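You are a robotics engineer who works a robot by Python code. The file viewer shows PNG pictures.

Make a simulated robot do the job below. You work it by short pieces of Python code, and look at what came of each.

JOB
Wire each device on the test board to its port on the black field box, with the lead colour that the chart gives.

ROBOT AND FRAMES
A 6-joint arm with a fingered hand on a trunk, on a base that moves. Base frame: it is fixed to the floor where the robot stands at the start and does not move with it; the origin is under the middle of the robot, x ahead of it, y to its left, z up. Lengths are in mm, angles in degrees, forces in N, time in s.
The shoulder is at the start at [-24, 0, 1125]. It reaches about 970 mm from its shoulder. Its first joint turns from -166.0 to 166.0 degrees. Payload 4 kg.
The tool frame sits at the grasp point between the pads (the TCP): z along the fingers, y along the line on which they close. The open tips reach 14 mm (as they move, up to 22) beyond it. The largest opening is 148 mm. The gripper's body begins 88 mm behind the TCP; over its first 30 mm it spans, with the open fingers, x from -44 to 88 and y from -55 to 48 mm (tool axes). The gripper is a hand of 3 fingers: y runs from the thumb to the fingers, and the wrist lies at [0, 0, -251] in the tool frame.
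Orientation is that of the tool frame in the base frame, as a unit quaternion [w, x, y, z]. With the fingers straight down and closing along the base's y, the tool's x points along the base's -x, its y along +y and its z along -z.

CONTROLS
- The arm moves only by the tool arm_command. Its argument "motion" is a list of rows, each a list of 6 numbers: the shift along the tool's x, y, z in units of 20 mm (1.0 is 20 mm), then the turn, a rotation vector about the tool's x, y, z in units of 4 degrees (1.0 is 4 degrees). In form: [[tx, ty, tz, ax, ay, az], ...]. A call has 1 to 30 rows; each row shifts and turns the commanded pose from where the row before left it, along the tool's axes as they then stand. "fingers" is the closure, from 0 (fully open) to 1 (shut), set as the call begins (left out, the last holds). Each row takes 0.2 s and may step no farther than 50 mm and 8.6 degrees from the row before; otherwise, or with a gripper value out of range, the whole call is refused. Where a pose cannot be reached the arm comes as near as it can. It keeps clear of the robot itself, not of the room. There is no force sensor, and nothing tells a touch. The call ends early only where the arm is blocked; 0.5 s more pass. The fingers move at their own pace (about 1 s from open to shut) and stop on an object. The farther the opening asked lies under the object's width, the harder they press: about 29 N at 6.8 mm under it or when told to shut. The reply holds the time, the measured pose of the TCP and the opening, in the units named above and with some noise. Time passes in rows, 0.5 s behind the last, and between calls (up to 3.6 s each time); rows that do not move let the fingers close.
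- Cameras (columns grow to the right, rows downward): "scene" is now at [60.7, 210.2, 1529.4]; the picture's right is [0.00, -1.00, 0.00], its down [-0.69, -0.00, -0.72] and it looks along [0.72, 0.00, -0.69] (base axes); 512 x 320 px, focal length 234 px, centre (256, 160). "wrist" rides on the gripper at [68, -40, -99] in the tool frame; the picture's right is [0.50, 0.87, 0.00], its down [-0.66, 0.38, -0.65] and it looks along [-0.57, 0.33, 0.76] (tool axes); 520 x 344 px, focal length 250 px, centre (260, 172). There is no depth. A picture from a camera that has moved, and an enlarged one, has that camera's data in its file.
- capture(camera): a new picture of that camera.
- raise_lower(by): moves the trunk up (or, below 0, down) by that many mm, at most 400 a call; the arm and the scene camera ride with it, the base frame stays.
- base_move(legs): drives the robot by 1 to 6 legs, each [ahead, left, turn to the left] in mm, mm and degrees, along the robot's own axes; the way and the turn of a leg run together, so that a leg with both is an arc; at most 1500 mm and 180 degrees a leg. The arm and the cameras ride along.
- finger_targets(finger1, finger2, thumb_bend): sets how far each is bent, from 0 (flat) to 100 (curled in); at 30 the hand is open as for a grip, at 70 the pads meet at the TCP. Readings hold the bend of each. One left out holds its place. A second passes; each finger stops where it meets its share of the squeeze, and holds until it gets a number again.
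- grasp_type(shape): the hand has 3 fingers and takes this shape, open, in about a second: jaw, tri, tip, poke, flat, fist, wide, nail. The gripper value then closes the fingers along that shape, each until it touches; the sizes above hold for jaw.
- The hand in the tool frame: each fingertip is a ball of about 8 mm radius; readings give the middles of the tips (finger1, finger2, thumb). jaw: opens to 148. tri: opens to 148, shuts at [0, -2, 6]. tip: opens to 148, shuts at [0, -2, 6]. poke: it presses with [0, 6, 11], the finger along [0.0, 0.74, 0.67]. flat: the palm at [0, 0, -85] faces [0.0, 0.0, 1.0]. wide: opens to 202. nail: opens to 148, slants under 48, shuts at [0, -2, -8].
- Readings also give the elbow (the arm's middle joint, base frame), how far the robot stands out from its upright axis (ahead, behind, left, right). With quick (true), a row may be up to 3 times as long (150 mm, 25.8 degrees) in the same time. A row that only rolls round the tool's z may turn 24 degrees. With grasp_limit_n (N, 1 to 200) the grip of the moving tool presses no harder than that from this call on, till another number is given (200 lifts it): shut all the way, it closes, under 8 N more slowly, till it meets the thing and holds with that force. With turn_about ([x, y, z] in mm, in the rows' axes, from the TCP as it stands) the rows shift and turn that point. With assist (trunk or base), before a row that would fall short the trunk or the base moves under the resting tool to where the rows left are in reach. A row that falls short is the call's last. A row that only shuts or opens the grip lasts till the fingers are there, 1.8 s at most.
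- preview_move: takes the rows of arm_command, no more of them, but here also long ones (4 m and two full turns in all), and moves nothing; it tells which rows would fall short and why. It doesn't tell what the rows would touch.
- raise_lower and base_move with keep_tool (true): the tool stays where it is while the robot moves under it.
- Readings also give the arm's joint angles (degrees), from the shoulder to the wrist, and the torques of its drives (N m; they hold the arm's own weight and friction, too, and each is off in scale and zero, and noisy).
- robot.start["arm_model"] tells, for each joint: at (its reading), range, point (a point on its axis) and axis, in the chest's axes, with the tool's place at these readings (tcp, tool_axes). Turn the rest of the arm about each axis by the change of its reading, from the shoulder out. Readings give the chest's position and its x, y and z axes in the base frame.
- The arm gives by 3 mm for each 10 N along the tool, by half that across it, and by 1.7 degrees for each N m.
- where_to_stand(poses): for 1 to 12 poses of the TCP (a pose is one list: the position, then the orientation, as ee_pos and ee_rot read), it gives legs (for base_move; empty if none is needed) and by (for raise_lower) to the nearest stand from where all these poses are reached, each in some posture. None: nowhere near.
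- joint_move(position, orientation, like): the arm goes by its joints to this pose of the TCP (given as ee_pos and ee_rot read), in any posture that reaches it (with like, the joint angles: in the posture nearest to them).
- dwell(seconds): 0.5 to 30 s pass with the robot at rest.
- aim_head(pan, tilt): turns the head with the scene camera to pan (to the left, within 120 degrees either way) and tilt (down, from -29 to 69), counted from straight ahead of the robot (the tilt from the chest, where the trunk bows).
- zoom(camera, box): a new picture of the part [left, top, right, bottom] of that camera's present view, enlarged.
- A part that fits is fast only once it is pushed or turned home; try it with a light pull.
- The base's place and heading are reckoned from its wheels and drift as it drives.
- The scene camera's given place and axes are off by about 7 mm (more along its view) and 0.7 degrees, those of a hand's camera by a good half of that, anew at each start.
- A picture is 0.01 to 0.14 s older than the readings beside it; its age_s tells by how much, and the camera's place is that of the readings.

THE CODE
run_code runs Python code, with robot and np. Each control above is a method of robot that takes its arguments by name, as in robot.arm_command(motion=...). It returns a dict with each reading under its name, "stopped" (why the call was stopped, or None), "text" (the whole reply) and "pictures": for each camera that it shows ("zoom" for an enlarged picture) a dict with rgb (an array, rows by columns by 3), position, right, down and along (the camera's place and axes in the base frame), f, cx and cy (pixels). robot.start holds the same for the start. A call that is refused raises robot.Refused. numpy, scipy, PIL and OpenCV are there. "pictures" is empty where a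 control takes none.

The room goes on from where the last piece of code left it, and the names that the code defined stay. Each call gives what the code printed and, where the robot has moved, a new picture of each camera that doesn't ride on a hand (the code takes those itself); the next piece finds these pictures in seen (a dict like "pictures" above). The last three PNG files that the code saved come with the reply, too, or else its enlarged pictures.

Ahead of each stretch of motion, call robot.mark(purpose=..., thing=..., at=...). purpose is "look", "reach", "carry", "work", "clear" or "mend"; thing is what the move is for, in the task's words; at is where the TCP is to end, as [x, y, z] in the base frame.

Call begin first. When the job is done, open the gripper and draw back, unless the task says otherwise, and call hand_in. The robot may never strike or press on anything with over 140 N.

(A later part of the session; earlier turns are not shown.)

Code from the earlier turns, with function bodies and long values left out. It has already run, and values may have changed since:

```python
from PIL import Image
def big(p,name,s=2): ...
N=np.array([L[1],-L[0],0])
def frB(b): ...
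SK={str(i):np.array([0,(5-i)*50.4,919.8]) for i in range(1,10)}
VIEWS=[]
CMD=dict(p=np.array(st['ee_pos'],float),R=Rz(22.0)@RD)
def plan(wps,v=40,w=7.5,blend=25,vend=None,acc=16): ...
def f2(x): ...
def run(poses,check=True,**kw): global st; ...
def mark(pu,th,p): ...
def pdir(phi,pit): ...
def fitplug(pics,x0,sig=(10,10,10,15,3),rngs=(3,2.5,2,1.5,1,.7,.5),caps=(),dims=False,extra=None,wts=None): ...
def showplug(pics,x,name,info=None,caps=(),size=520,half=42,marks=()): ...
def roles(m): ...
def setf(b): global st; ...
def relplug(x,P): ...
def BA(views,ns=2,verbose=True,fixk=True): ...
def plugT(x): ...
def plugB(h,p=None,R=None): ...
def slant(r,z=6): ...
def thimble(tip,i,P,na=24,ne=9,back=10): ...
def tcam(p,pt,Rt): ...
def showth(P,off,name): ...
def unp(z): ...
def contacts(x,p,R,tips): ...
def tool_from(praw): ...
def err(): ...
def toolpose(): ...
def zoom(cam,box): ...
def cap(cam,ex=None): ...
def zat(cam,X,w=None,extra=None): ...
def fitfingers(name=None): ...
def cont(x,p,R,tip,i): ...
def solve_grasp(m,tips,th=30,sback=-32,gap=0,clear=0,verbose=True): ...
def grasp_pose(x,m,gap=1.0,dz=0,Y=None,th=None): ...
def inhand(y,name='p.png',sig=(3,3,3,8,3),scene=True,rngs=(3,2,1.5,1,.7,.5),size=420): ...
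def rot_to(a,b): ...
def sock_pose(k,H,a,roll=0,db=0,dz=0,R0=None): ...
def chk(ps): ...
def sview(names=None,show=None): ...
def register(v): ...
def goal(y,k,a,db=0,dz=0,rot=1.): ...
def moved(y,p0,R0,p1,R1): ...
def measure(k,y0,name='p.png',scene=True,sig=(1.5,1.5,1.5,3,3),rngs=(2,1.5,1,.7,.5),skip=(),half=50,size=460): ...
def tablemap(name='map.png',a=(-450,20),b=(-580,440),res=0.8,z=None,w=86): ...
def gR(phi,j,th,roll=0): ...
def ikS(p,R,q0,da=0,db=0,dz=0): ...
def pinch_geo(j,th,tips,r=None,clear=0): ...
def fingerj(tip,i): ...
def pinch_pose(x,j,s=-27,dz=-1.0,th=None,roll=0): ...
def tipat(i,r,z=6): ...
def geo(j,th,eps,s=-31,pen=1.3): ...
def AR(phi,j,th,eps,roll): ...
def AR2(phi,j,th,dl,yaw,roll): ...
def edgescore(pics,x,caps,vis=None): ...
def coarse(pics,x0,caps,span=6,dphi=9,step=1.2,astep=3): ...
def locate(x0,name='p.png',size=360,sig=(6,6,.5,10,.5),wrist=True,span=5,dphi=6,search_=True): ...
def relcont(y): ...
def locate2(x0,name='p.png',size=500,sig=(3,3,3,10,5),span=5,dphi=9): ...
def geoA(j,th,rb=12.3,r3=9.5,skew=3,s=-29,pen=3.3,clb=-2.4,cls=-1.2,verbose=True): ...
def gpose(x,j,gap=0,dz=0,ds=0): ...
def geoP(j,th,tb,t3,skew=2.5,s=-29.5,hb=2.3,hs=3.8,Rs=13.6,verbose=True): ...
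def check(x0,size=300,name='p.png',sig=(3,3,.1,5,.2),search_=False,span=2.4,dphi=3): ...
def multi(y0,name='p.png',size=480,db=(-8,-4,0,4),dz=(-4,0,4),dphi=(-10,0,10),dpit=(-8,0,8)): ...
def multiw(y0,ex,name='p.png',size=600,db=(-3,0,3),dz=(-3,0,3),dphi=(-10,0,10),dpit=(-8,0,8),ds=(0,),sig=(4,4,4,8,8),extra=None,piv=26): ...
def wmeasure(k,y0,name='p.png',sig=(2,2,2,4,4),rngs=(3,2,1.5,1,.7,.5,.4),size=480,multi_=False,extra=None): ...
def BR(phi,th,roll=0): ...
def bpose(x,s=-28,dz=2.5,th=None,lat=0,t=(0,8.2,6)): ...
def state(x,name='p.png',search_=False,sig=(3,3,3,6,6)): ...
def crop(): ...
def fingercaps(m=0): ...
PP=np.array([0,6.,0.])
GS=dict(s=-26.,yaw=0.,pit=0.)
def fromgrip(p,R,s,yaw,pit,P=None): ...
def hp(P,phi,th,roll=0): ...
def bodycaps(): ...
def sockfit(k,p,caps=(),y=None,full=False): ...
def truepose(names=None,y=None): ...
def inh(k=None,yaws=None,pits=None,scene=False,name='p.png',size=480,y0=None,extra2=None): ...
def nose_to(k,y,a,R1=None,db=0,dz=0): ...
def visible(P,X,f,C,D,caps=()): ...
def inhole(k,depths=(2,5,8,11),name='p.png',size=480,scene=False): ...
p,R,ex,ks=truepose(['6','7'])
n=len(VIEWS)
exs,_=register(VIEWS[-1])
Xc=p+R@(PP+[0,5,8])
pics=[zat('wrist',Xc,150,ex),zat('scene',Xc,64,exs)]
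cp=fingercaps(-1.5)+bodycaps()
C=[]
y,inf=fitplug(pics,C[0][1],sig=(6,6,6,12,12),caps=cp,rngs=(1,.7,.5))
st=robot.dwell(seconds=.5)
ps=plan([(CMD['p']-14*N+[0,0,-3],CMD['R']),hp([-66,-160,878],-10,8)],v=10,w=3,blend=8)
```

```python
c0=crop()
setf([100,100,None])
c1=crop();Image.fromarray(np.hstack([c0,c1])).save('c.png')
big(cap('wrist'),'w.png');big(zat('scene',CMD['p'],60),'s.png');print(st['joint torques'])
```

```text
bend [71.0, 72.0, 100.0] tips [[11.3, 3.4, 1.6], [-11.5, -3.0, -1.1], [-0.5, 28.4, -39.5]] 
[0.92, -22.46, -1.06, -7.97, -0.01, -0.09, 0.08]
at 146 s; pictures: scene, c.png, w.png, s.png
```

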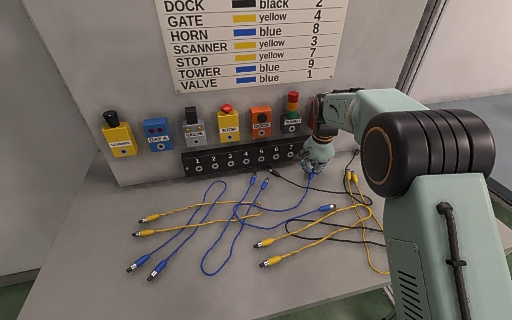

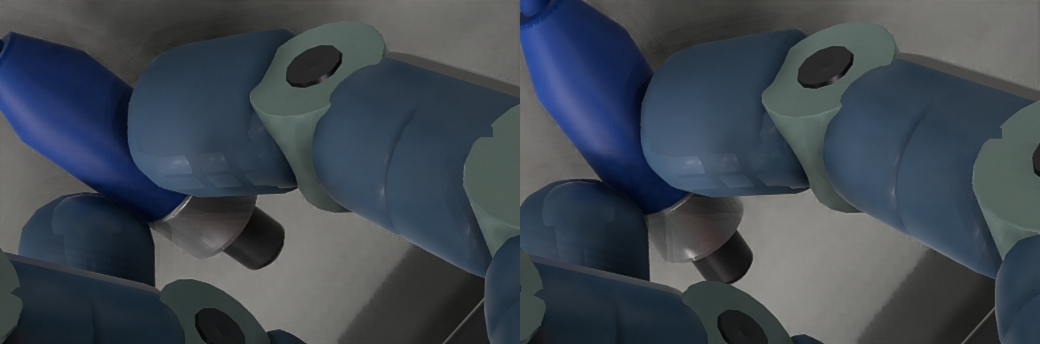

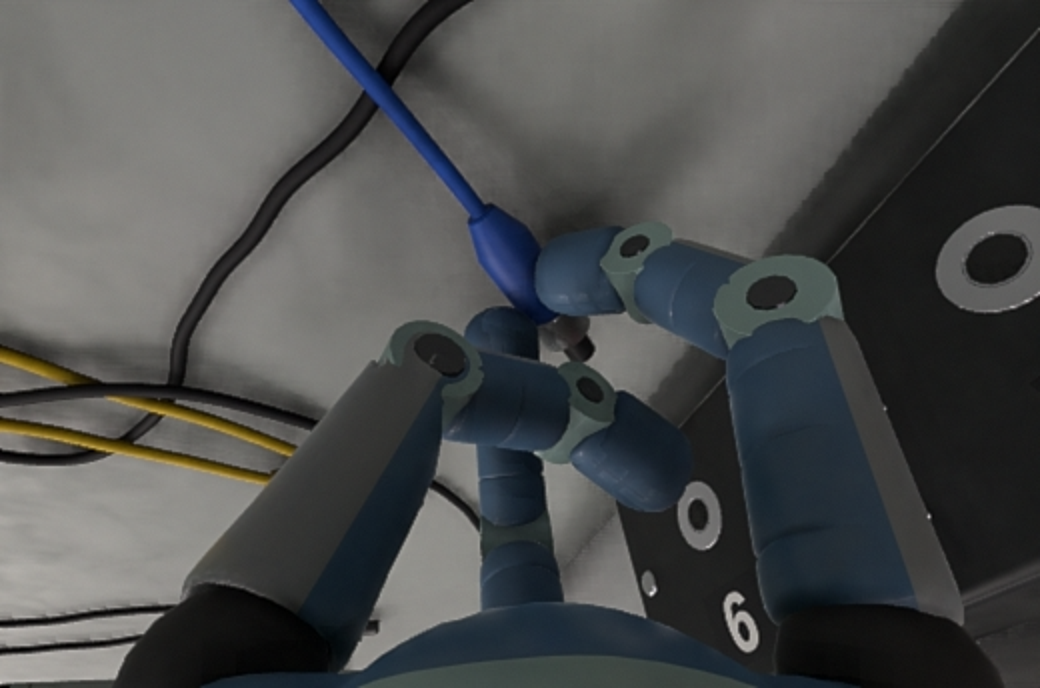

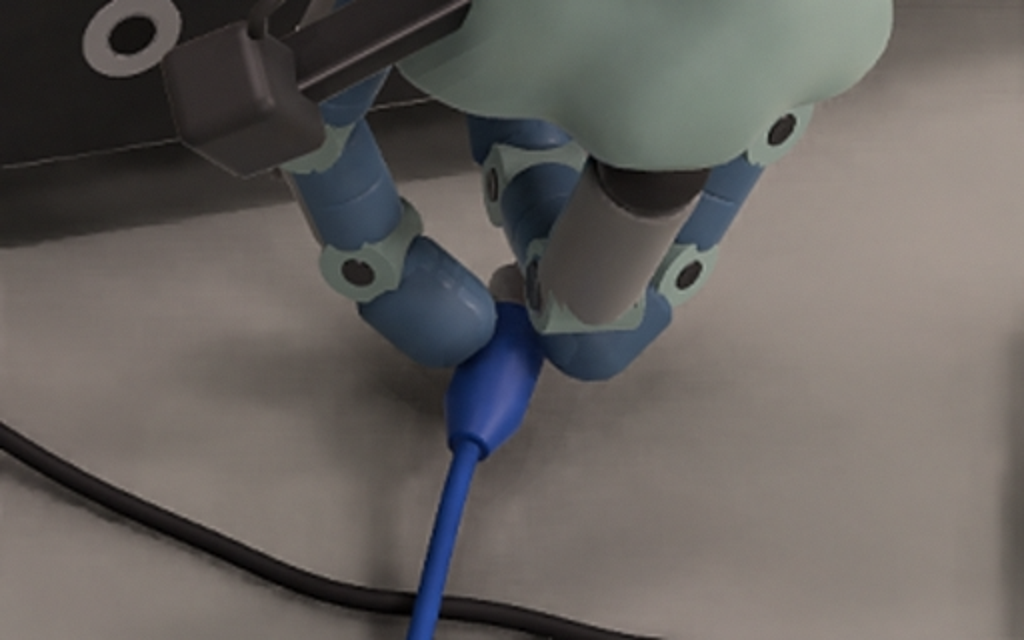

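```python
p,R=hp([-68,-160,869.5],0,8)
run(plan([(p,R)],v=10,w=4));print(st['joint torques'])
setf([61,61,None])
big(cap('wrist'),'w.png')
tablemap('map.png',a=(-160,20),b=(-260,-60),res=0.3)
```

```text
t 147.0 rows 3 at [-74.08, -159.59, 868.3] err [0.14, 0.39, 0.51] [-0.04, -0.2, -0.2] q [14, 32, 72, 5, 57, -16]
[1.22, -22.42, -0.86, -7.78, 0.02, -0.03, 0.05]
bend [61.0, 60.0, 100.0] tips [[21.9, 12.3, 4.9], [-21.9, 13.1, 6.2], [-0.5, 28.4, -39.5]]
at 150 s; pictures: scene, w.png, map.png
```

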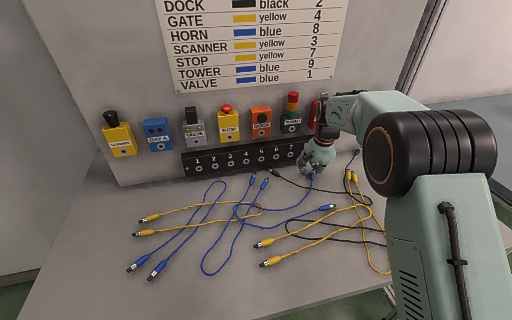

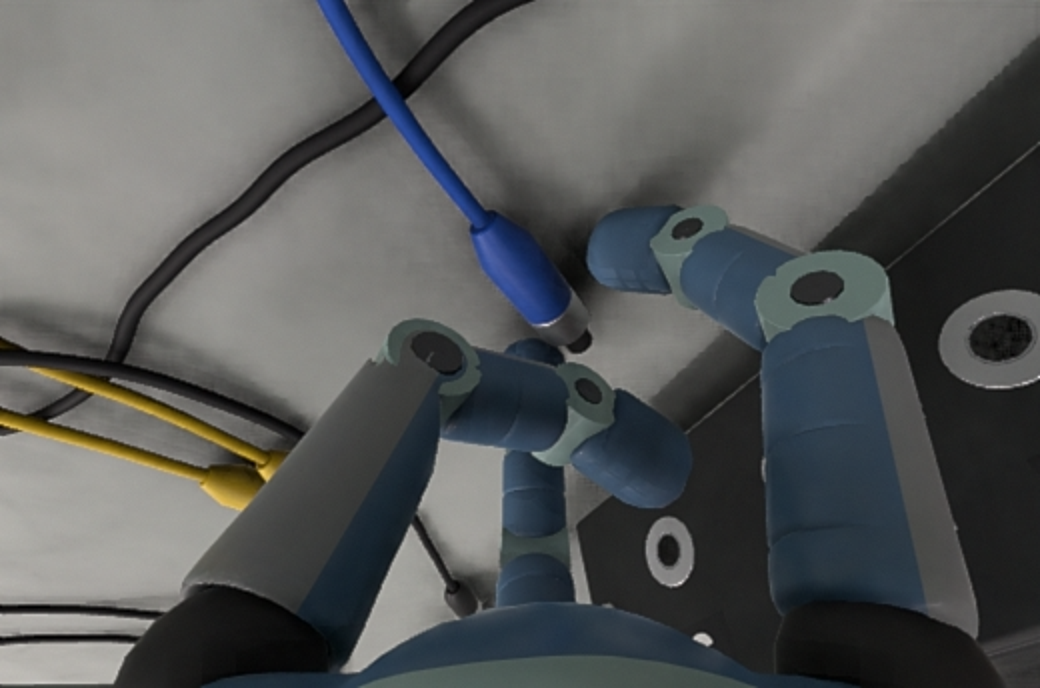

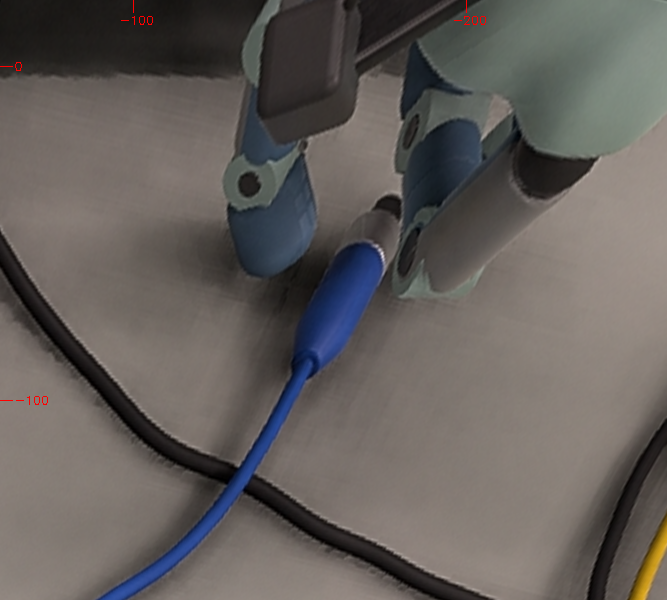

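```python
x=locate(np.array([-55,-167,857.4,-29,0.]),span=6,dphi=6,sig=(4,4,.4,8,.5))
TB=18
pg,Rg=bpose(np.r_[x[:2],857.3,x[3:]],s=-30,dz=3.6,t=(0,8.2,5.7))
mark('reach','blue lead, first plug',pg)
run(plan([(pg,Rg)],v=10,w=6));print(st['joint torques'])
x,p,R=check(x,size=480,sig=(3,3,.7,8,1))
```

```text
plug [-55.57, -169.14, 856.63, -28.08, -2.91] inl 146 160 exw None
t 151.6 rows 6 at [-89.88, -149.56, 863.6] err [1.13, 0.49, 0.21] [-0.01, -0.23, -0.02] q [10, 25, 88, -6, 38, 23]
[0.81, -19.64, -0.89, -7.99, -0.03, -0.17, 0.04]
plug [-55.15, -168.61, 857.72, -29.77, -2.0] inl 85 86 exw None
[] hand-cmd [1.13, 0.49, 0.21] balls [[-27.4, 21.7, 4.2], [-25.5, -22.1, 3.1], [-25.7, -0.8, 50.7]] d [22.1 22.3 50.7] read [[21.9, 12.3, 4.9], [-20.9, 12.8, 6.0], [-0.3, 28.4, -38.3]]
at 152 s; pictures: scene, p.png
```

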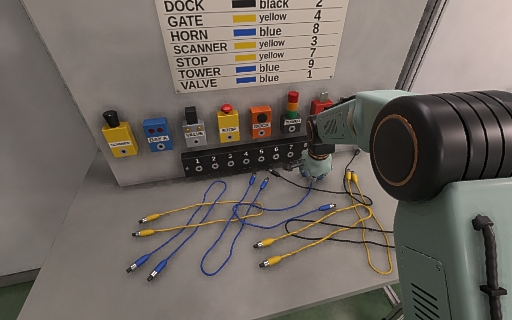

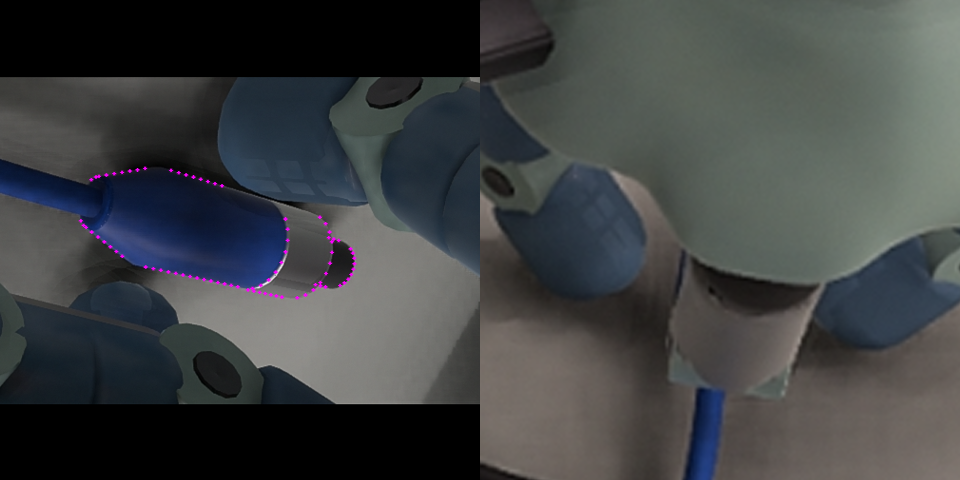

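```python
run([(CMD['p']+[0,0,1.9],CMD['R'])])
c0=crop()
setf([100,100,None]);print(st['joint torques'],err()[0])
c1=crop();Image.fromarray(np.hstack([c0,c1])).save('c.png')
big(cap('wrist'),'w.png')
x,p,R=check(x,size=480,sig=(3,3,1.5,8,4),search_=True)
```

```text
t 152.2 rows 1 at [-90.62, -150.88, 865.0] err [0.33, -0.15, 0.03] [-0.03, -0.15, -0.05] q [10, 24, 88, -6, 39, 22]
bend [70.0, 71.0, 100.0] tips [[12.5, 2.0, -0.2], [-12.5, 0.7, 0.6], [0.7, 27.5, -39.3]] 
[0.54, -19.6, -0.85, -7.71, -0.08, -0.26, 0.06] [ 0.4 -0.2  0.2]
plug [-56.02, -166.18, 855.4, -27.7, -2.31] inl 26 30 exw None
[] hand-cmd [0.42, -0.19, 0.22] balls [[-37.7, 8.5, 9.3], [-35.5, -13.4, 8.9], [-25.7, -1.6, 55.4]] d [12.6 16.1 55.4] read [[12.5, 2.0, -0.2], [-12.5, 0.7, 0.6], [0.7, 27.5, -39.3]]
at 156 s; pictures: scene, c.png, w.png, p.png
```

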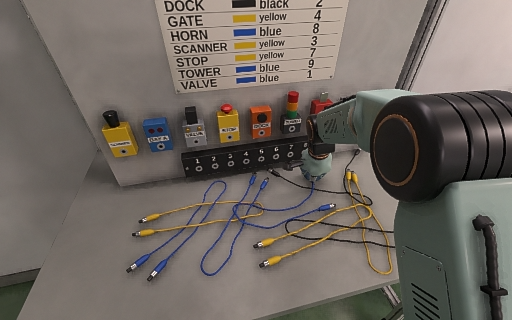

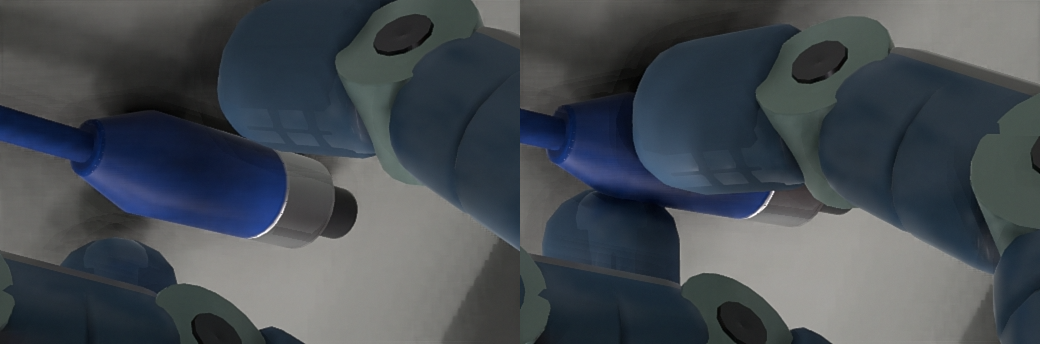

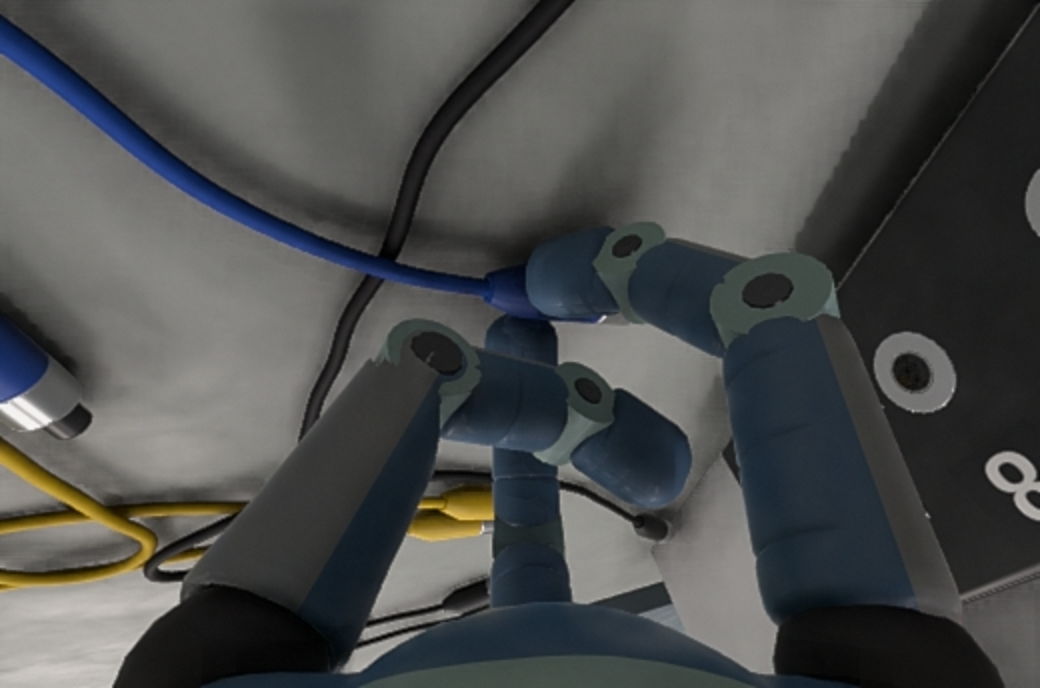

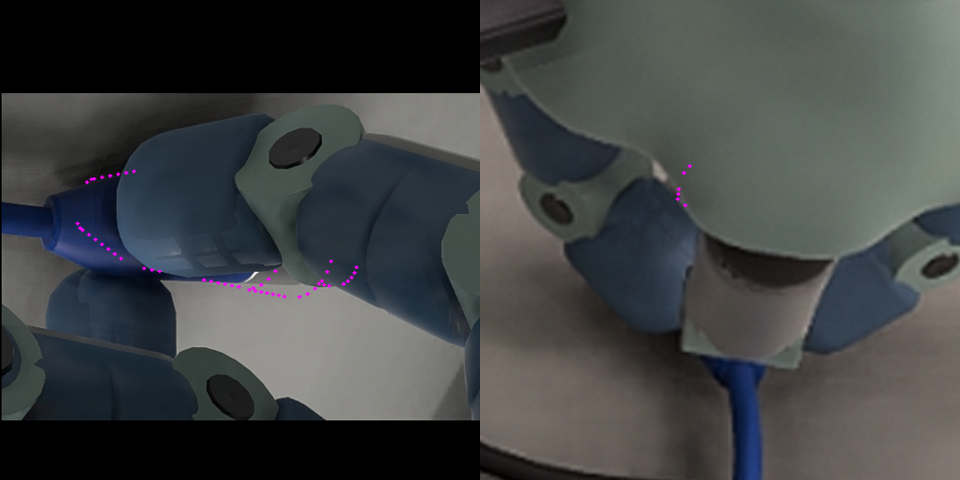

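```python
def multifit(starts,pics,cp,sig=(6,6,6,12,12),extra=None,name='p.png',size=520):
    C=[]
    for y0 in starts:
        y,inf=fitplug(pics,y0,sig=sig,caps=cp,rngs=(3,2,1),extra=extra);C.append((edgescore(pics,y,cp)[0]-(8*(extra(y)**2).sum() if extra else 0),y))
    C.sort(key=lambda c:-c[0]);print([(round(c[0]),np.round(c[1],1).tolist()) for c in C[:4]])
    y,inf=fitplug(pics,C[0][1],sig=sig,caps=cp,rngs=(1,.7,.5),extra=extra);showplug(pics,y,name,caps=cp,size=size,half=40);print(f2(y),inf['inl'],inf['n'],'sd',f2(inf['sd']));return y
p,R,ex,ks=truepose();print(ks)
tp=p+np.array(st['fingertips'])@R.T;P=tp[:2].mean(0)
pics=[zat('wrist',P+R@[0,8,8],130,ex)];cp=fingercaps(-1.5)
extra=lambda y:np.r_[relplug(y,P)[1]/.8]
y=multifit([fromgrip(p,R,s,yw,pt,P=R.T@(P-[0,0,d]-p)) for s in (-33,-29) for yw in (0,8,16) for pt in (-5,3) for d in (2,5,8)],pics,cp,extra=extra)
print(relplug(y,tp))
big(zat('wrist',P+R@[0,12,8],100,ex),'w.png')
```

```text
[]
[(1463, [-63.3, -164.8, 851.3, -27.9, -12.6]), (1433, [-59.4, -160.4, 857.1, -17.6, -1.5]), (1431, [-59.4, -160.3, 857.1, -17.6, -1.6]), (1422, [-59.4, -160.0, 857.3, -17.5, -1.7])]
[-63.29, -164.78, 851.37, -27.79, -12.44] 42 44 sd [0.44, 0.71, 0.56, 0.68, 0.82]
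[[-31.   12.5   8.9]
 [-31.8 -12.5   7.5]
 [-29.    0.6  55.5]]
at 156 s; pictures: p.png, w.png
```

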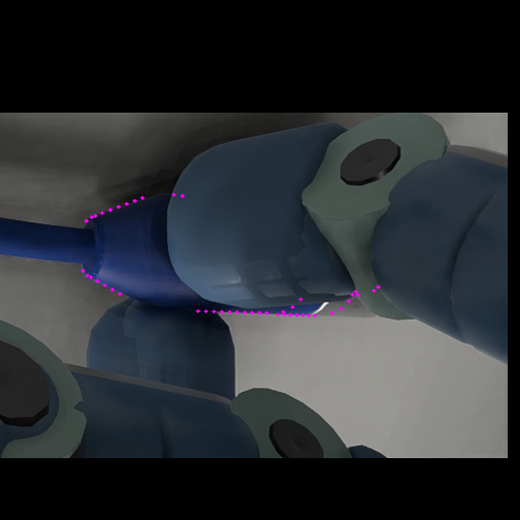

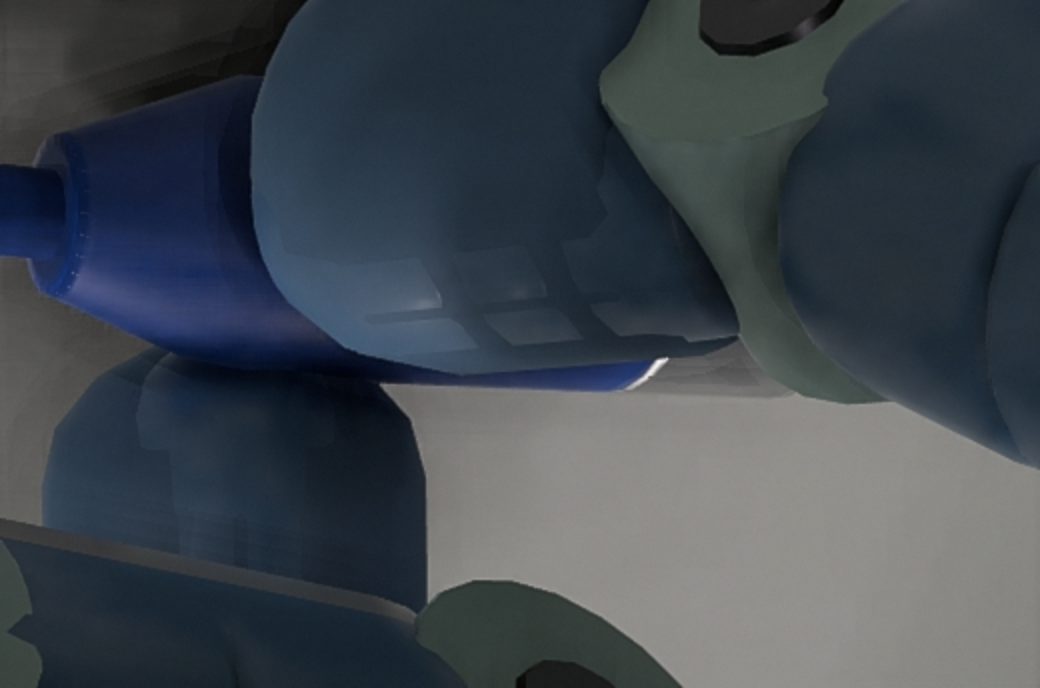

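```python
PP=np.array([0,-1.,8.5]);GS.update(s=-31,yaw=10,pit=0)
mark('carry','blue lead, first plug to port 8',hp([-58,-156,904],0,16)[0])
ps=plan([(CMD['p']+[0,0,18],CMD['R']),hp([-62,-156,904],0,16)],v=16,w=5,blend=10);chk(ps);run(ps)
print(st['fingertips'])
c2=crop();Image.fromarray(np.hstack([c1,c2])).save('c.png')
big(cap('wrist'),'w.png')
y=inh('8',yaws=[-16,-8,0,8,16],pits=[-8,0,8],scene=True)
```

```text
q min [10, 23, 76, -6, 40, -18, 0] max [14, 27, 88, 8, 51, 22, 0]
t 157.7 rows 8 at [-64.83, -156.96, 911.2] err [-0.41, -0.61, -0.26] [-0.22, -0.08, -0.22] q [14, 27, 76, 8, 51, -17]
[[5.1, 1.3, -2.9], [-6.0, 2.9, -1.4], [-0.3, 28.0, -39.6]]
['7:33', 0.01] pinch [-31.4, 0.41, 0.81] yaw in hand 2.8 ang [2.67, 7.15] ring [-30.46, 0.33, 3.72] nose [-19.56, 0.83, 5.09] pts [8, 16] inl 32 hand-cmd [0.28, -0.68, 0.61]
at 159 s; pictures: scene, c.png, w.png, p.png
```

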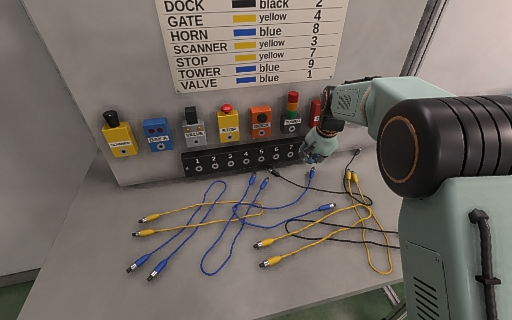

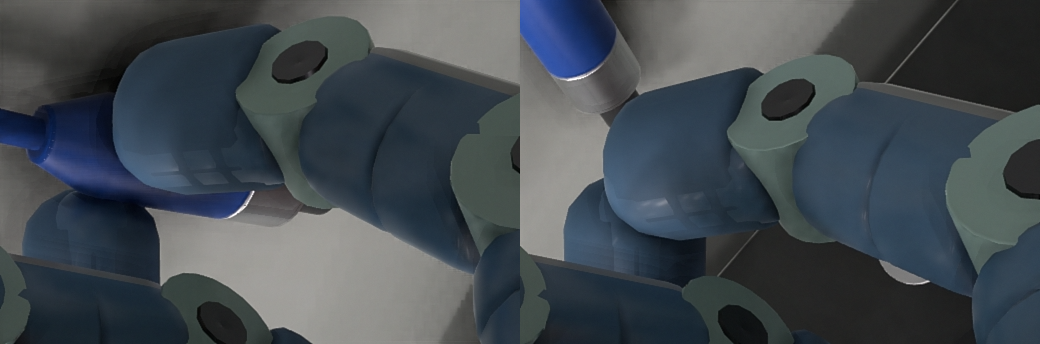

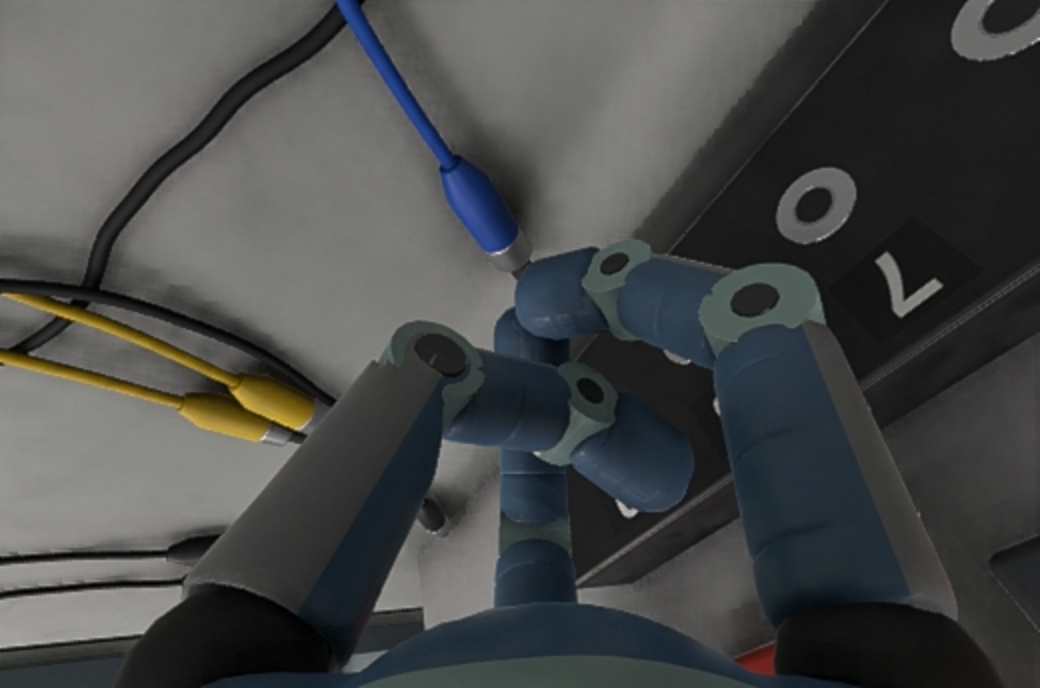

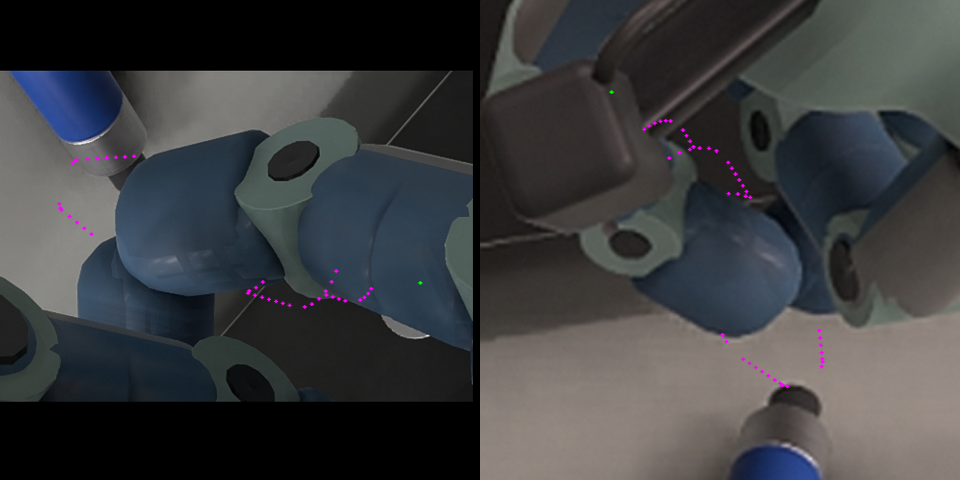

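```python
x=locate(np.array([-58,-165,857.3,-30,0.]),span=8,dphi=9,sig=(4,4,.4,8,.5))
TB=16
pg,Rg=bpose(np.r_[x[:2],857.3,x[3:]],s=-30,dz=2,t=(0,8.3,-8.2))
mark('mend','blue lead, first plug',pg)
run(plan([(pg+[0,0,28],Rg)],v=20),fingers=0.81);print(st['bend'],st['fingertips'],st['width'])
setf([None,None,100])
x=locate(x,search_=True,sig=(3,3,.3,5,.3),size=480,span=3,dphi=3)
```

```text
plug [-53.06, -170.21, 856.68, -34.01, -5.36] inl 121 124 exw [0.86, 0.81, -0.18]
t 160.3 rows 6 at [-82.06, -151.85, 878.4] err [0.82, -1.41, 1.3] [-0.08, -0.15, -0.24] q [9, 26, 83, -7, 45, 30]
[67.0, 67.0, 56.0] [[19.0, 11.3, -8.7], [-19.3, 11.1, -8.5], [0.2, -21.8, -7.8]] 26.4
bend [67.0, 67.0, 93.0] tips [[19.0, 11.3, -8.7], [-19.3, 11.1, -8.5], [-0.2, 22.8, -31.5]] 
plug [-50.6, -173.23, 856.52, -36.35, -5.25] inl 41 41 exw None
at 161 s; pictures: scene, p.png
```

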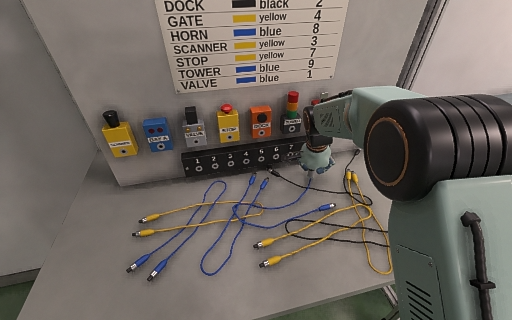

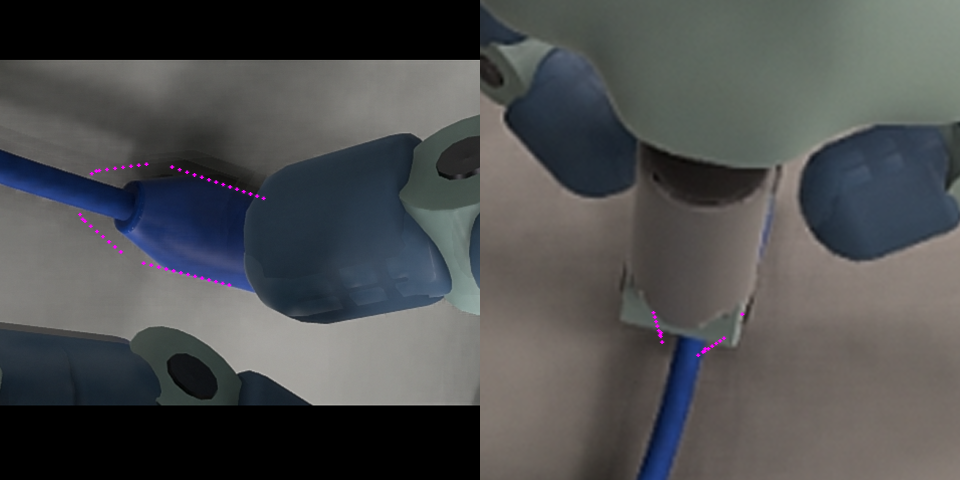

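```python
st=robot.dwell(seconds=.5);print(st['bend'],st['fingertips'])
big(cap('wrist'),'w.png')
p,R,ex,ks=truepose();print(ks)
Xc=frB([-60,-168,857]);pics=[zat('wrist',Xc,170,ex)];cp=fingercaps(-1)
x=multifit([np.array([-48+u*.85+w*.5,-174-u*.5+w*.85,857.3,h,0]) for u in (-4,2,8) for w in (-3,0,3) for h in (-36,-30)],pics,cp,sig=(6,6,.1,10,.1))
```

```text
[67.0, 67.0, 100.0] [[19.0, 11.3, -8.7], [-19.3, 11.1, -8.5], [0.2, 27.8, -39.0]]
[]
[(1183, [-43.7, -177.5, 857.3, -33.4, -0.0]), (1182, [-43.7, -177.5, 857.3, -33.5, -0.0]), (1182, [-43.7, -177.5, 857.3, -33.5, -0.0]), (1182, [-43.7, -177.5, 857.3, -33.5, -0.0])]
[-43.69, -177.51, 857.33, -33.55, -0.01] 38 38 sd [0.16, 0.21, 0.1, 0.37, 0.1]
at 162 s; pictures: scene, w.png, p.png
```

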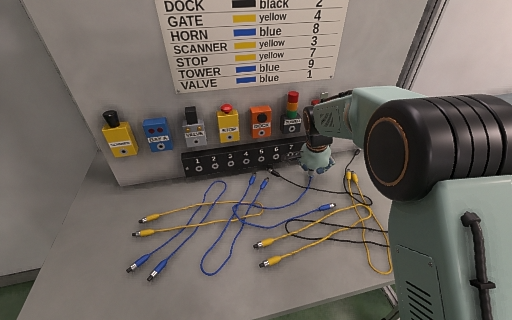

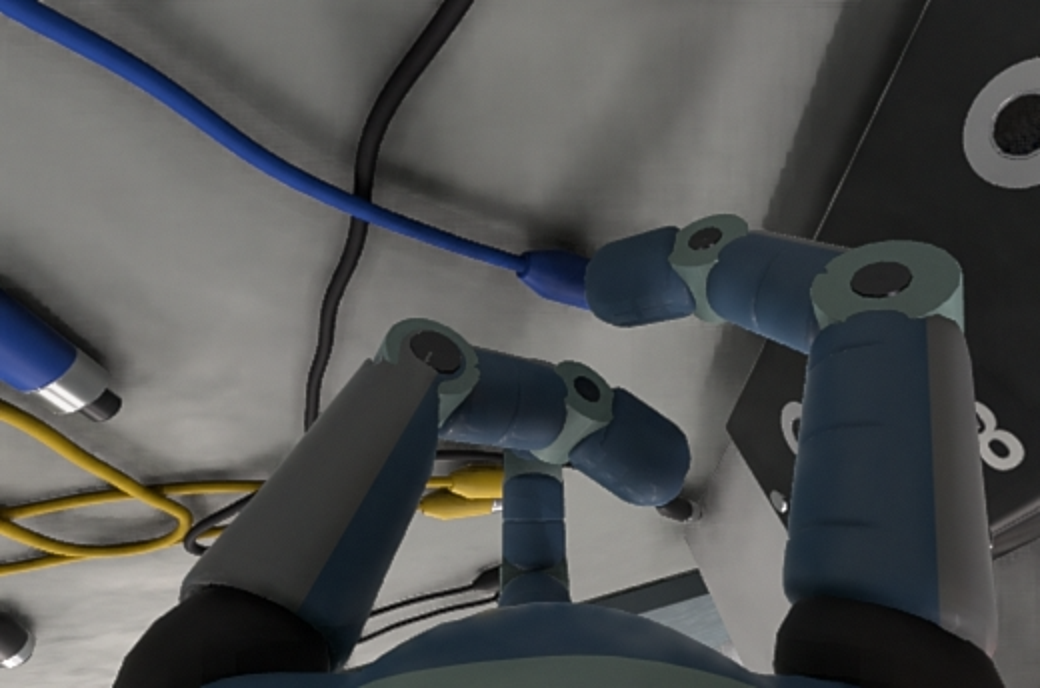

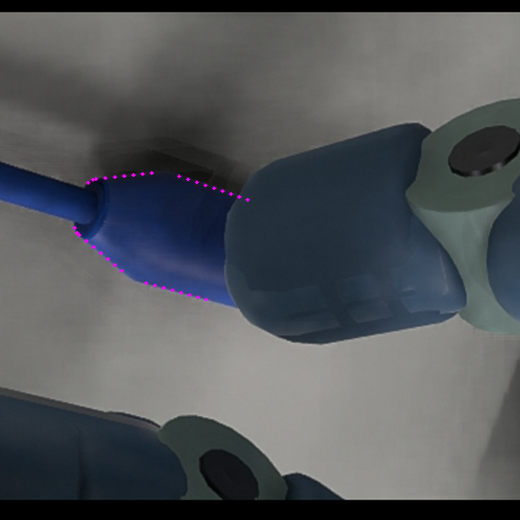

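```python
pg,Rg=bpose(x,s=-28,dz=1.2,t=(0,8.3,-8.6))
mark('reach','blue lead, first plug',pg)
run(plan([(pg+[0,0,14],Rg),(pg,Rg)],v=10,blend=6));print(st['joint torques'])
p,R,ex,ks=truepose();print(ks)
pics=[zat('wrist',frB(x[:3])-14*pdir(x[3],0),150,ex)];cp=fingercaps(-1)
x=multifit([x],pics,cp,sig=(3,3,.2,5,.2))
print(relplug(x,p+np.array(st['fingertips'])@R.T))
```

```text
t 163.0 rows 4 at [-70.14, -157.84, 848.5] err [1.66, 0.39, 0.92] [-0.07, -0.15, 0.03] q [10, 30, 81, -6, 43, 28]
[0.65, -20.3, -1.05, -6.44, -0.1, -0.05, 0.09]
[]
[(1654, [-43.9, -175.3, 857.3, -33.7, -0.4])]
[-43.9, -175.31, 857.27, -33.82, -0.45] 52 52 sd [0.13, 0.25, 0.17, 0.22, 0.19]
[[-22.7  18.4   2.9]
 [-22.7 -19.9   2.7]
 [-14.6  -0.8  36. ]]
at 163 s; pictures: scene, p.png
```

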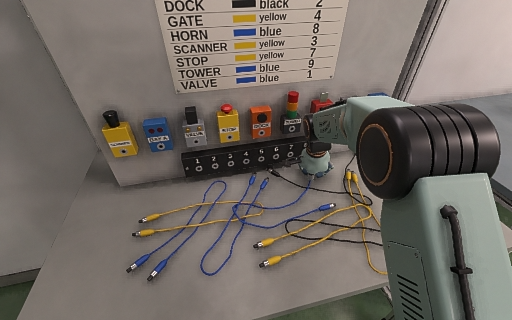

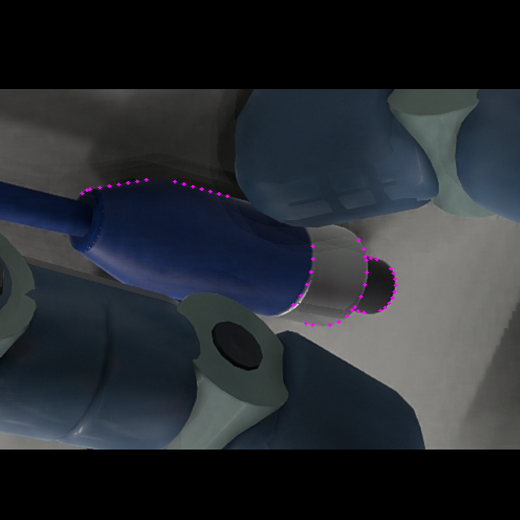

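```python
run([(CMD['p']-3.5*pdir(x[3],0)+.7*pdir(x[3]+90,0)+[0,0,-1.1],CMD['R'])]);print(st['joint torques'])
c0=crop()
setf([100,100,None]);print(st['joint torques'],err()[0])
c1=crop();Image.fromarray(np.hstack([c0,c1])).save('c.png')
def gripfit(name='p.png',ss=(-31,-27),yaws=(-8,0,8),pits=(-4,3),ds=(2,6),scene=False,table=False):
    p,R,ex,ks=truepose();tp=p+np.array(st['fingertips'])@R.T;P=tp[:2].mean(0)
    pics=[zat('wrist',P+R@[0,10,5],140,ex)]+([zat('scene',P,64)] if scene else []);cp=fingercaps(-1)+bodycaps()
    extra=lambda y:np.r_[relplug(y,P)[1]/.8,([(y[2]-857.3)/.5,y[4]/1.] if table else [])]
    y=multifit([fromgrip(p,R,s,yw,pt,P=R.T@(P-[0,0,d]-p)) for s in ss for yw in yaws for pt in pits for d in ds],pics,cp,extra=extra,name=name)
    q=relplug(y,tp[:2]);print('balls',q.round(1).tolist(),'yaw in hand',round(y[3]-fromgrip(p,R,0,0,0)[3],1));return y
x=gripfit()
```

```text
t 163.5 rows 1 at [-73.76, -156.38, 848.3] err [1.0, -0.35, 1.62] [-0.07, -0.22, -0.03] q [10, 30, 82, -7, 42, 28]
[-0.09, -18.59, -0.86, -5.53, 0.08, 0.4, 0.12]
bend [70.0, 70.0, 100.0] tips [[13.9, 9.4, -6.3], [-13.7, 9.2, -5.4], [-0.2, 28.5, -38.1]] 
[0.05, -13.98, -0.9, -2.65, 0.25, 0.69, 0.09] [ 0.5 -0.4  4.9]
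[(1552, [-45.8, -175.7, 857.0, -34.4, -1.1]), (1550, [-45.8, -175.7, 857.0, -34.5, -1.1]), (1550, [-45.8, -175.7, 857.0, -34.5, -1.2]), (1548, [-43.8, -179.6, 854.2, -35.3, -0.2])]
[-45.91, -175.53, 857.1, -34.5, -1.17] 49 49 sd [0.22, 0.44, 0.31, 0.26, 0.33]
balls [[-26.6, 13.6, 2.9], [-26.1, -13.9, 1.9]] yaw in hand -1.0
at 164 s; pictures: scene, c.png, p.png
```

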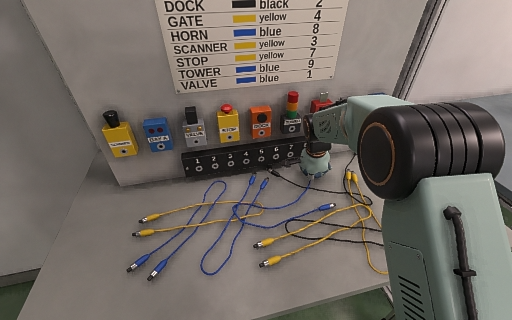

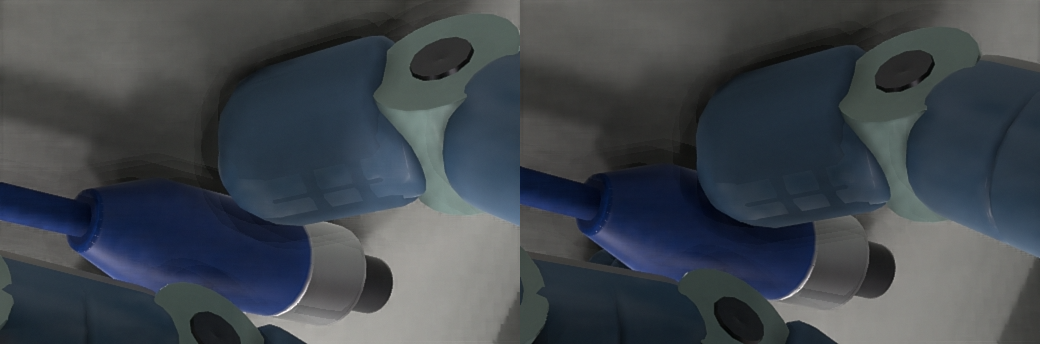

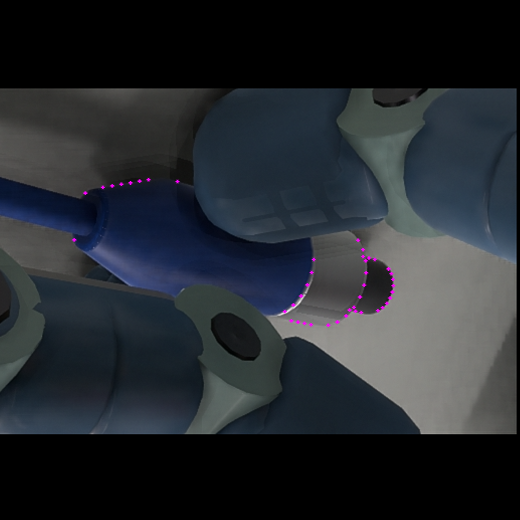

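```python
mark('carry','blue lead, first plug to port 8',hp([-58,-156,904],0,16)[0])
p0=CMD['p'];R0=CMD['R']
run([(p0+[0,0,d],R0) for d in (2,5,9,14,20)]);st=robot.dwell(seconds=.5);print(st['fingertips'])
c0=crop();x=gripfit('p1.png',ss=(-26,),yaws=(-3,3),pits=(-3,3),ds=(1,4))
setf([100,100,None])
c1=crop();Image.fromarray(np.hstack([c0,c1])).save('c.png')
x=gripfit(ss=(-28,),yaws=(-8,0,8),pits=(-4,3),ds=(1,4,7))
```

```text
t 165.9 rows 5 at [-75.11, -156.26, 868.8] err [0.08, -0.45, 1.89] [0.01, -0.02, -0.01] q [10, 28, 81, -6, 45, 28]
[[15.4, 5.8, -3.1], [-13.6, 6.8, -3.2], [0.0, 28.3, -39.8]]
[(745, [-45.3, -172.2, 866.7, -28.8, -3.6]), (577, [-46.6, -168.7, 870.2, -24.3, 2.6]), (498, [-46.5, -173.8, 869.9, -33.2, -1.0]), (437, [-45.7, -172.6, 876.8, -30.3, 10.4])]
[-45.3, -172.14, 866.38, -29.42, -4.87] 19 21 sd [0.53, 0.9, 0.75, 1.09, 1.19]
balls [[-27.3, 14.1, 4.5], [-28.5, -14.9, 4.7]] yaw in hand 4.1
bend [77.0, 78.0, 100.0] tips [[6.1, -4.4, -12.1], [-4.9, -5.4, -12.3], [-0.2, 28.1, -39.1]] 
[(655, [-52.3, -167.4, 866.5, -28.9, 0.8]), (489, [-55.0, -161.4, 871.8, -20.6, 4.4]), (376, [-58.0, -168.2, 874.3, -35.8, 11.8]), (346, [-53.7, -166.3, 867.2, -28.2, -3.5])]
[-52.43, -167.32, 866.61, -28.95, 0.35] 20 23 sd [0.65, 1.27, 1.06, 1.21, 1.11]
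balls [[-31.0, 5.3, 12.5], [-32.9, -5.6, 12.5]] yaw in hand 4.6
at 168 s; pictures: scene, p1.png, c.png, p.png
```

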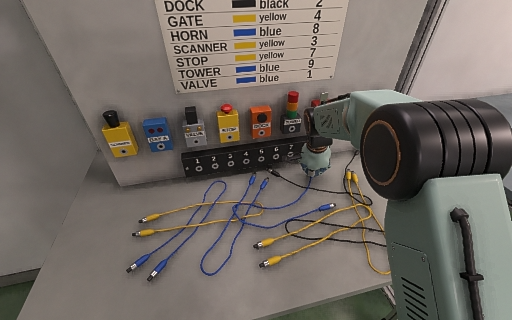

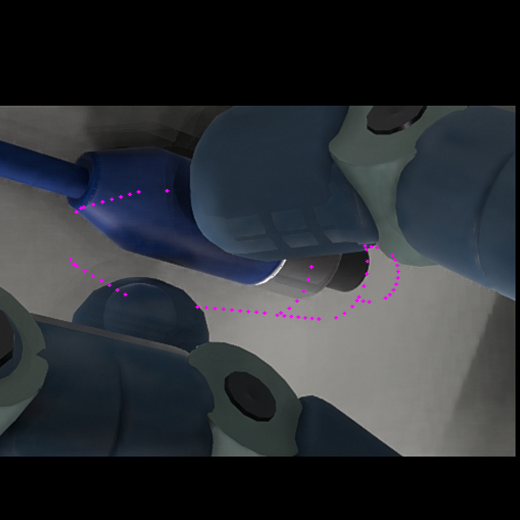

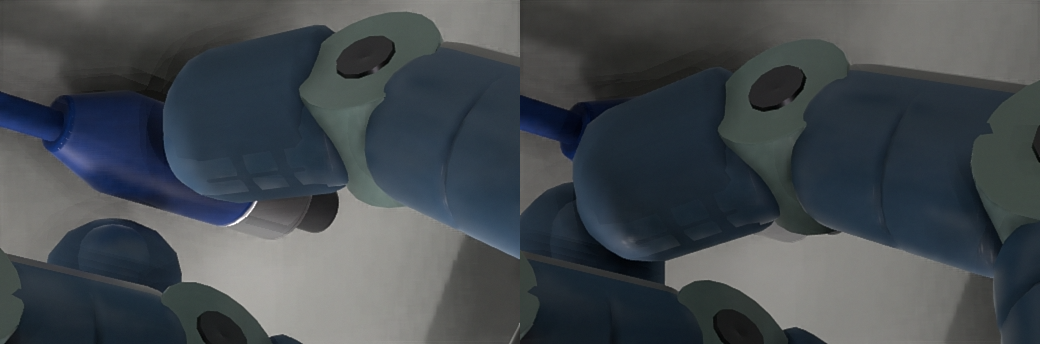

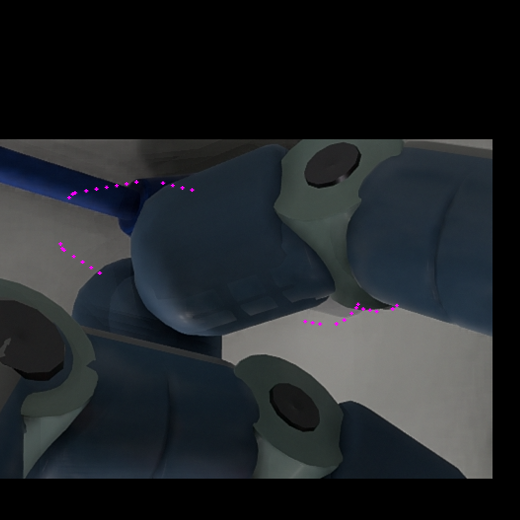

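```python
mark('mend','blue lead, first plug',CMD['p'])
run([(CMD['p']+[0,0,3],CMD['R'])],fingers=0.815);print(st['bend'],st['fingertips'],st['width'])
setf([None,None,100])
p,R,ex,ks=truepose();print(ks)
pics=[zat('wrist',frB(x[:3])-14*pdir(x[3],0),170,ex)];cp=fingercaps(-1)
x=multifit([np.array([-45+u*.85+w*.5,-175.5-u*.5+w*.85,857.3,h,0]) for u in (-5,0,5) for w in (-3,0,3) for h in (-36,-30)],pics,cp,sig=(6,6,.1,10,.1),name='p1.png')
pg,Rg=bpose(x,s=-28.5,dz=1.9,t=(0,8.3,-8.6))
mark('reach','blue lead, first plug',pg)
run(plan([(pg+[0,0,14],Rg),(pg,Rg)],v=10,blend=6));print(st['joint torques'])
p,R,ex,ks=truepose();print(ks)
pics=[zat('wrist',frB(x[:3])-14*pdir(x[3],0),150,ex)];cp=fingercaps(-1)
x=multifit([x],pics,cp,sig=(3,3,.2,5,.2))
print(relplug(x,p+np.array(st['fingertips'])@R.T))
```

```text
t 168.8 rows 1 at [-75.63, -157.02, 871.0] err [-0.4, -0.1, 1.07] [0.04, -0.05, -0.07] q [10, 28, 81, -6, 45, 28]
[68.0, 68.0, 57.0] [[18.1, 10.1, -7.8], [-17.8, 10.4, -9.0], [-0.5, -18.4, -8.6]] 23.2
bend [68.0, 68.0, 95.0] tips [[19.0, 10.7, -8.1], [-19.1, 11.4, -7.5], [0.0, 24.2, -31.4]] 
[]
[(2086, [-46.4, -181.4, 857.3, -36.4, -0.0]), (2085, [-46.5, -181.5, 857.3, -36.5, -0.1]), (2084, [-46.5, -181.5, 857.3, -36.6, -0.0]), (2084, [-46.5, -181.5, 857.3, -36.6, -0.1])]
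[-46.73, -181.37, 857.28, -37.16, -0.88] 64 65 sd [0.1, 0.15, 0.1, 0.24, 0.3]
t 171.7 rows 3 at [-73.78, -159.39, 849.5] err [0.0, 0.37, 0.56] [0.06, -0.04, -0.04] q [10, 30, 81, -8, 44, 33]
[1.02, -21.48, -0.93, -7.34, -0.13, -0.22, 0.05]
[]
[(1815, [-46.7, -180.8, 857.4, -37.3, -0.8])]
[-46.67, -180.79, 857.4, -37.21, -0.77] 57 57 sd [0.12, 0.26, 0.18, 0.22, 0.16]
[[-26.   18.8   2.2]
 [-25.2 -19.3   1.8]
 [-18.1  -0.1  36.1]]
at 172 s; pictures: scene, p1.png, p.png
```

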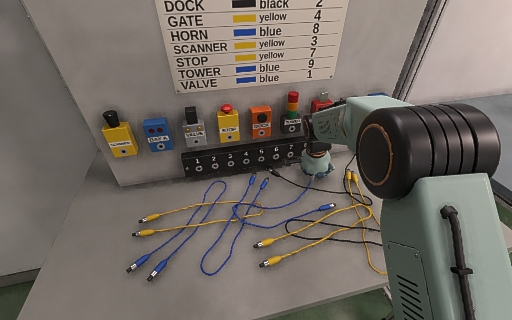

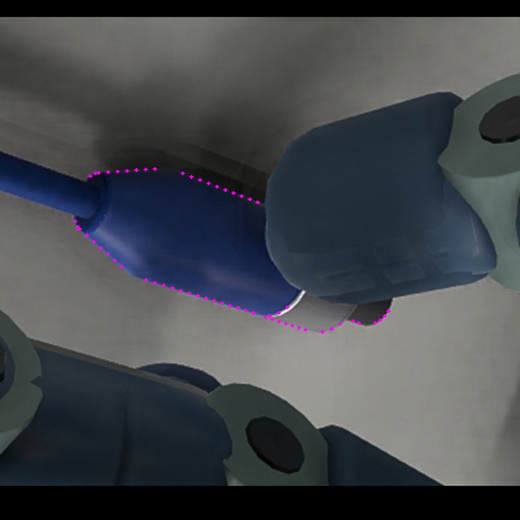

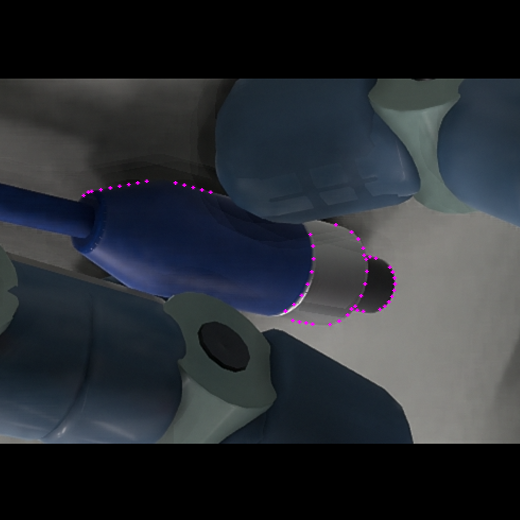

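```python
c0=crop()
setf([100,100,None]);print(st['joint torques'],err()[0])
c1=crop();Image.fromarray(np.hstack([c0,c1])).save('c.png')
x=gripfit(ss=(-28,),ds=(2,6))
```

```text
bend [72.0, 76.0, 100.0] tips [[13.7, 5.2, -8.5], [-9.3, 0.8, -13.8], [0.3, 28.6, -40.0]] 
[0.1, -20.99, -1.05, -7.24, 0.03, -0.21, 0.07] [-0.4  0.1  0.9]
[(994, [-56.4, -180.3, 860.6, -51.0, -3.6]), (976, [-57.9, -177.5, 862.6, -51.0, -4.2]), (965, [-57.8, -177.7, 862.5, -51.1, -4.0]), (962, [-58.1, -176.8, 863.1, -51.2, -4.2])]
[-58.08, -177.0, 862.95, -51.27, -3.72] 31 32 sd [0.77, 2.17, 1.47, 0.34, 0.87]
balls [[-23.2, 11.1, -4.9], [-23.4, -12.6, -1.0]] yaw in hand -14.1
at 173 s; pictures: scene, c.png, p.png
```

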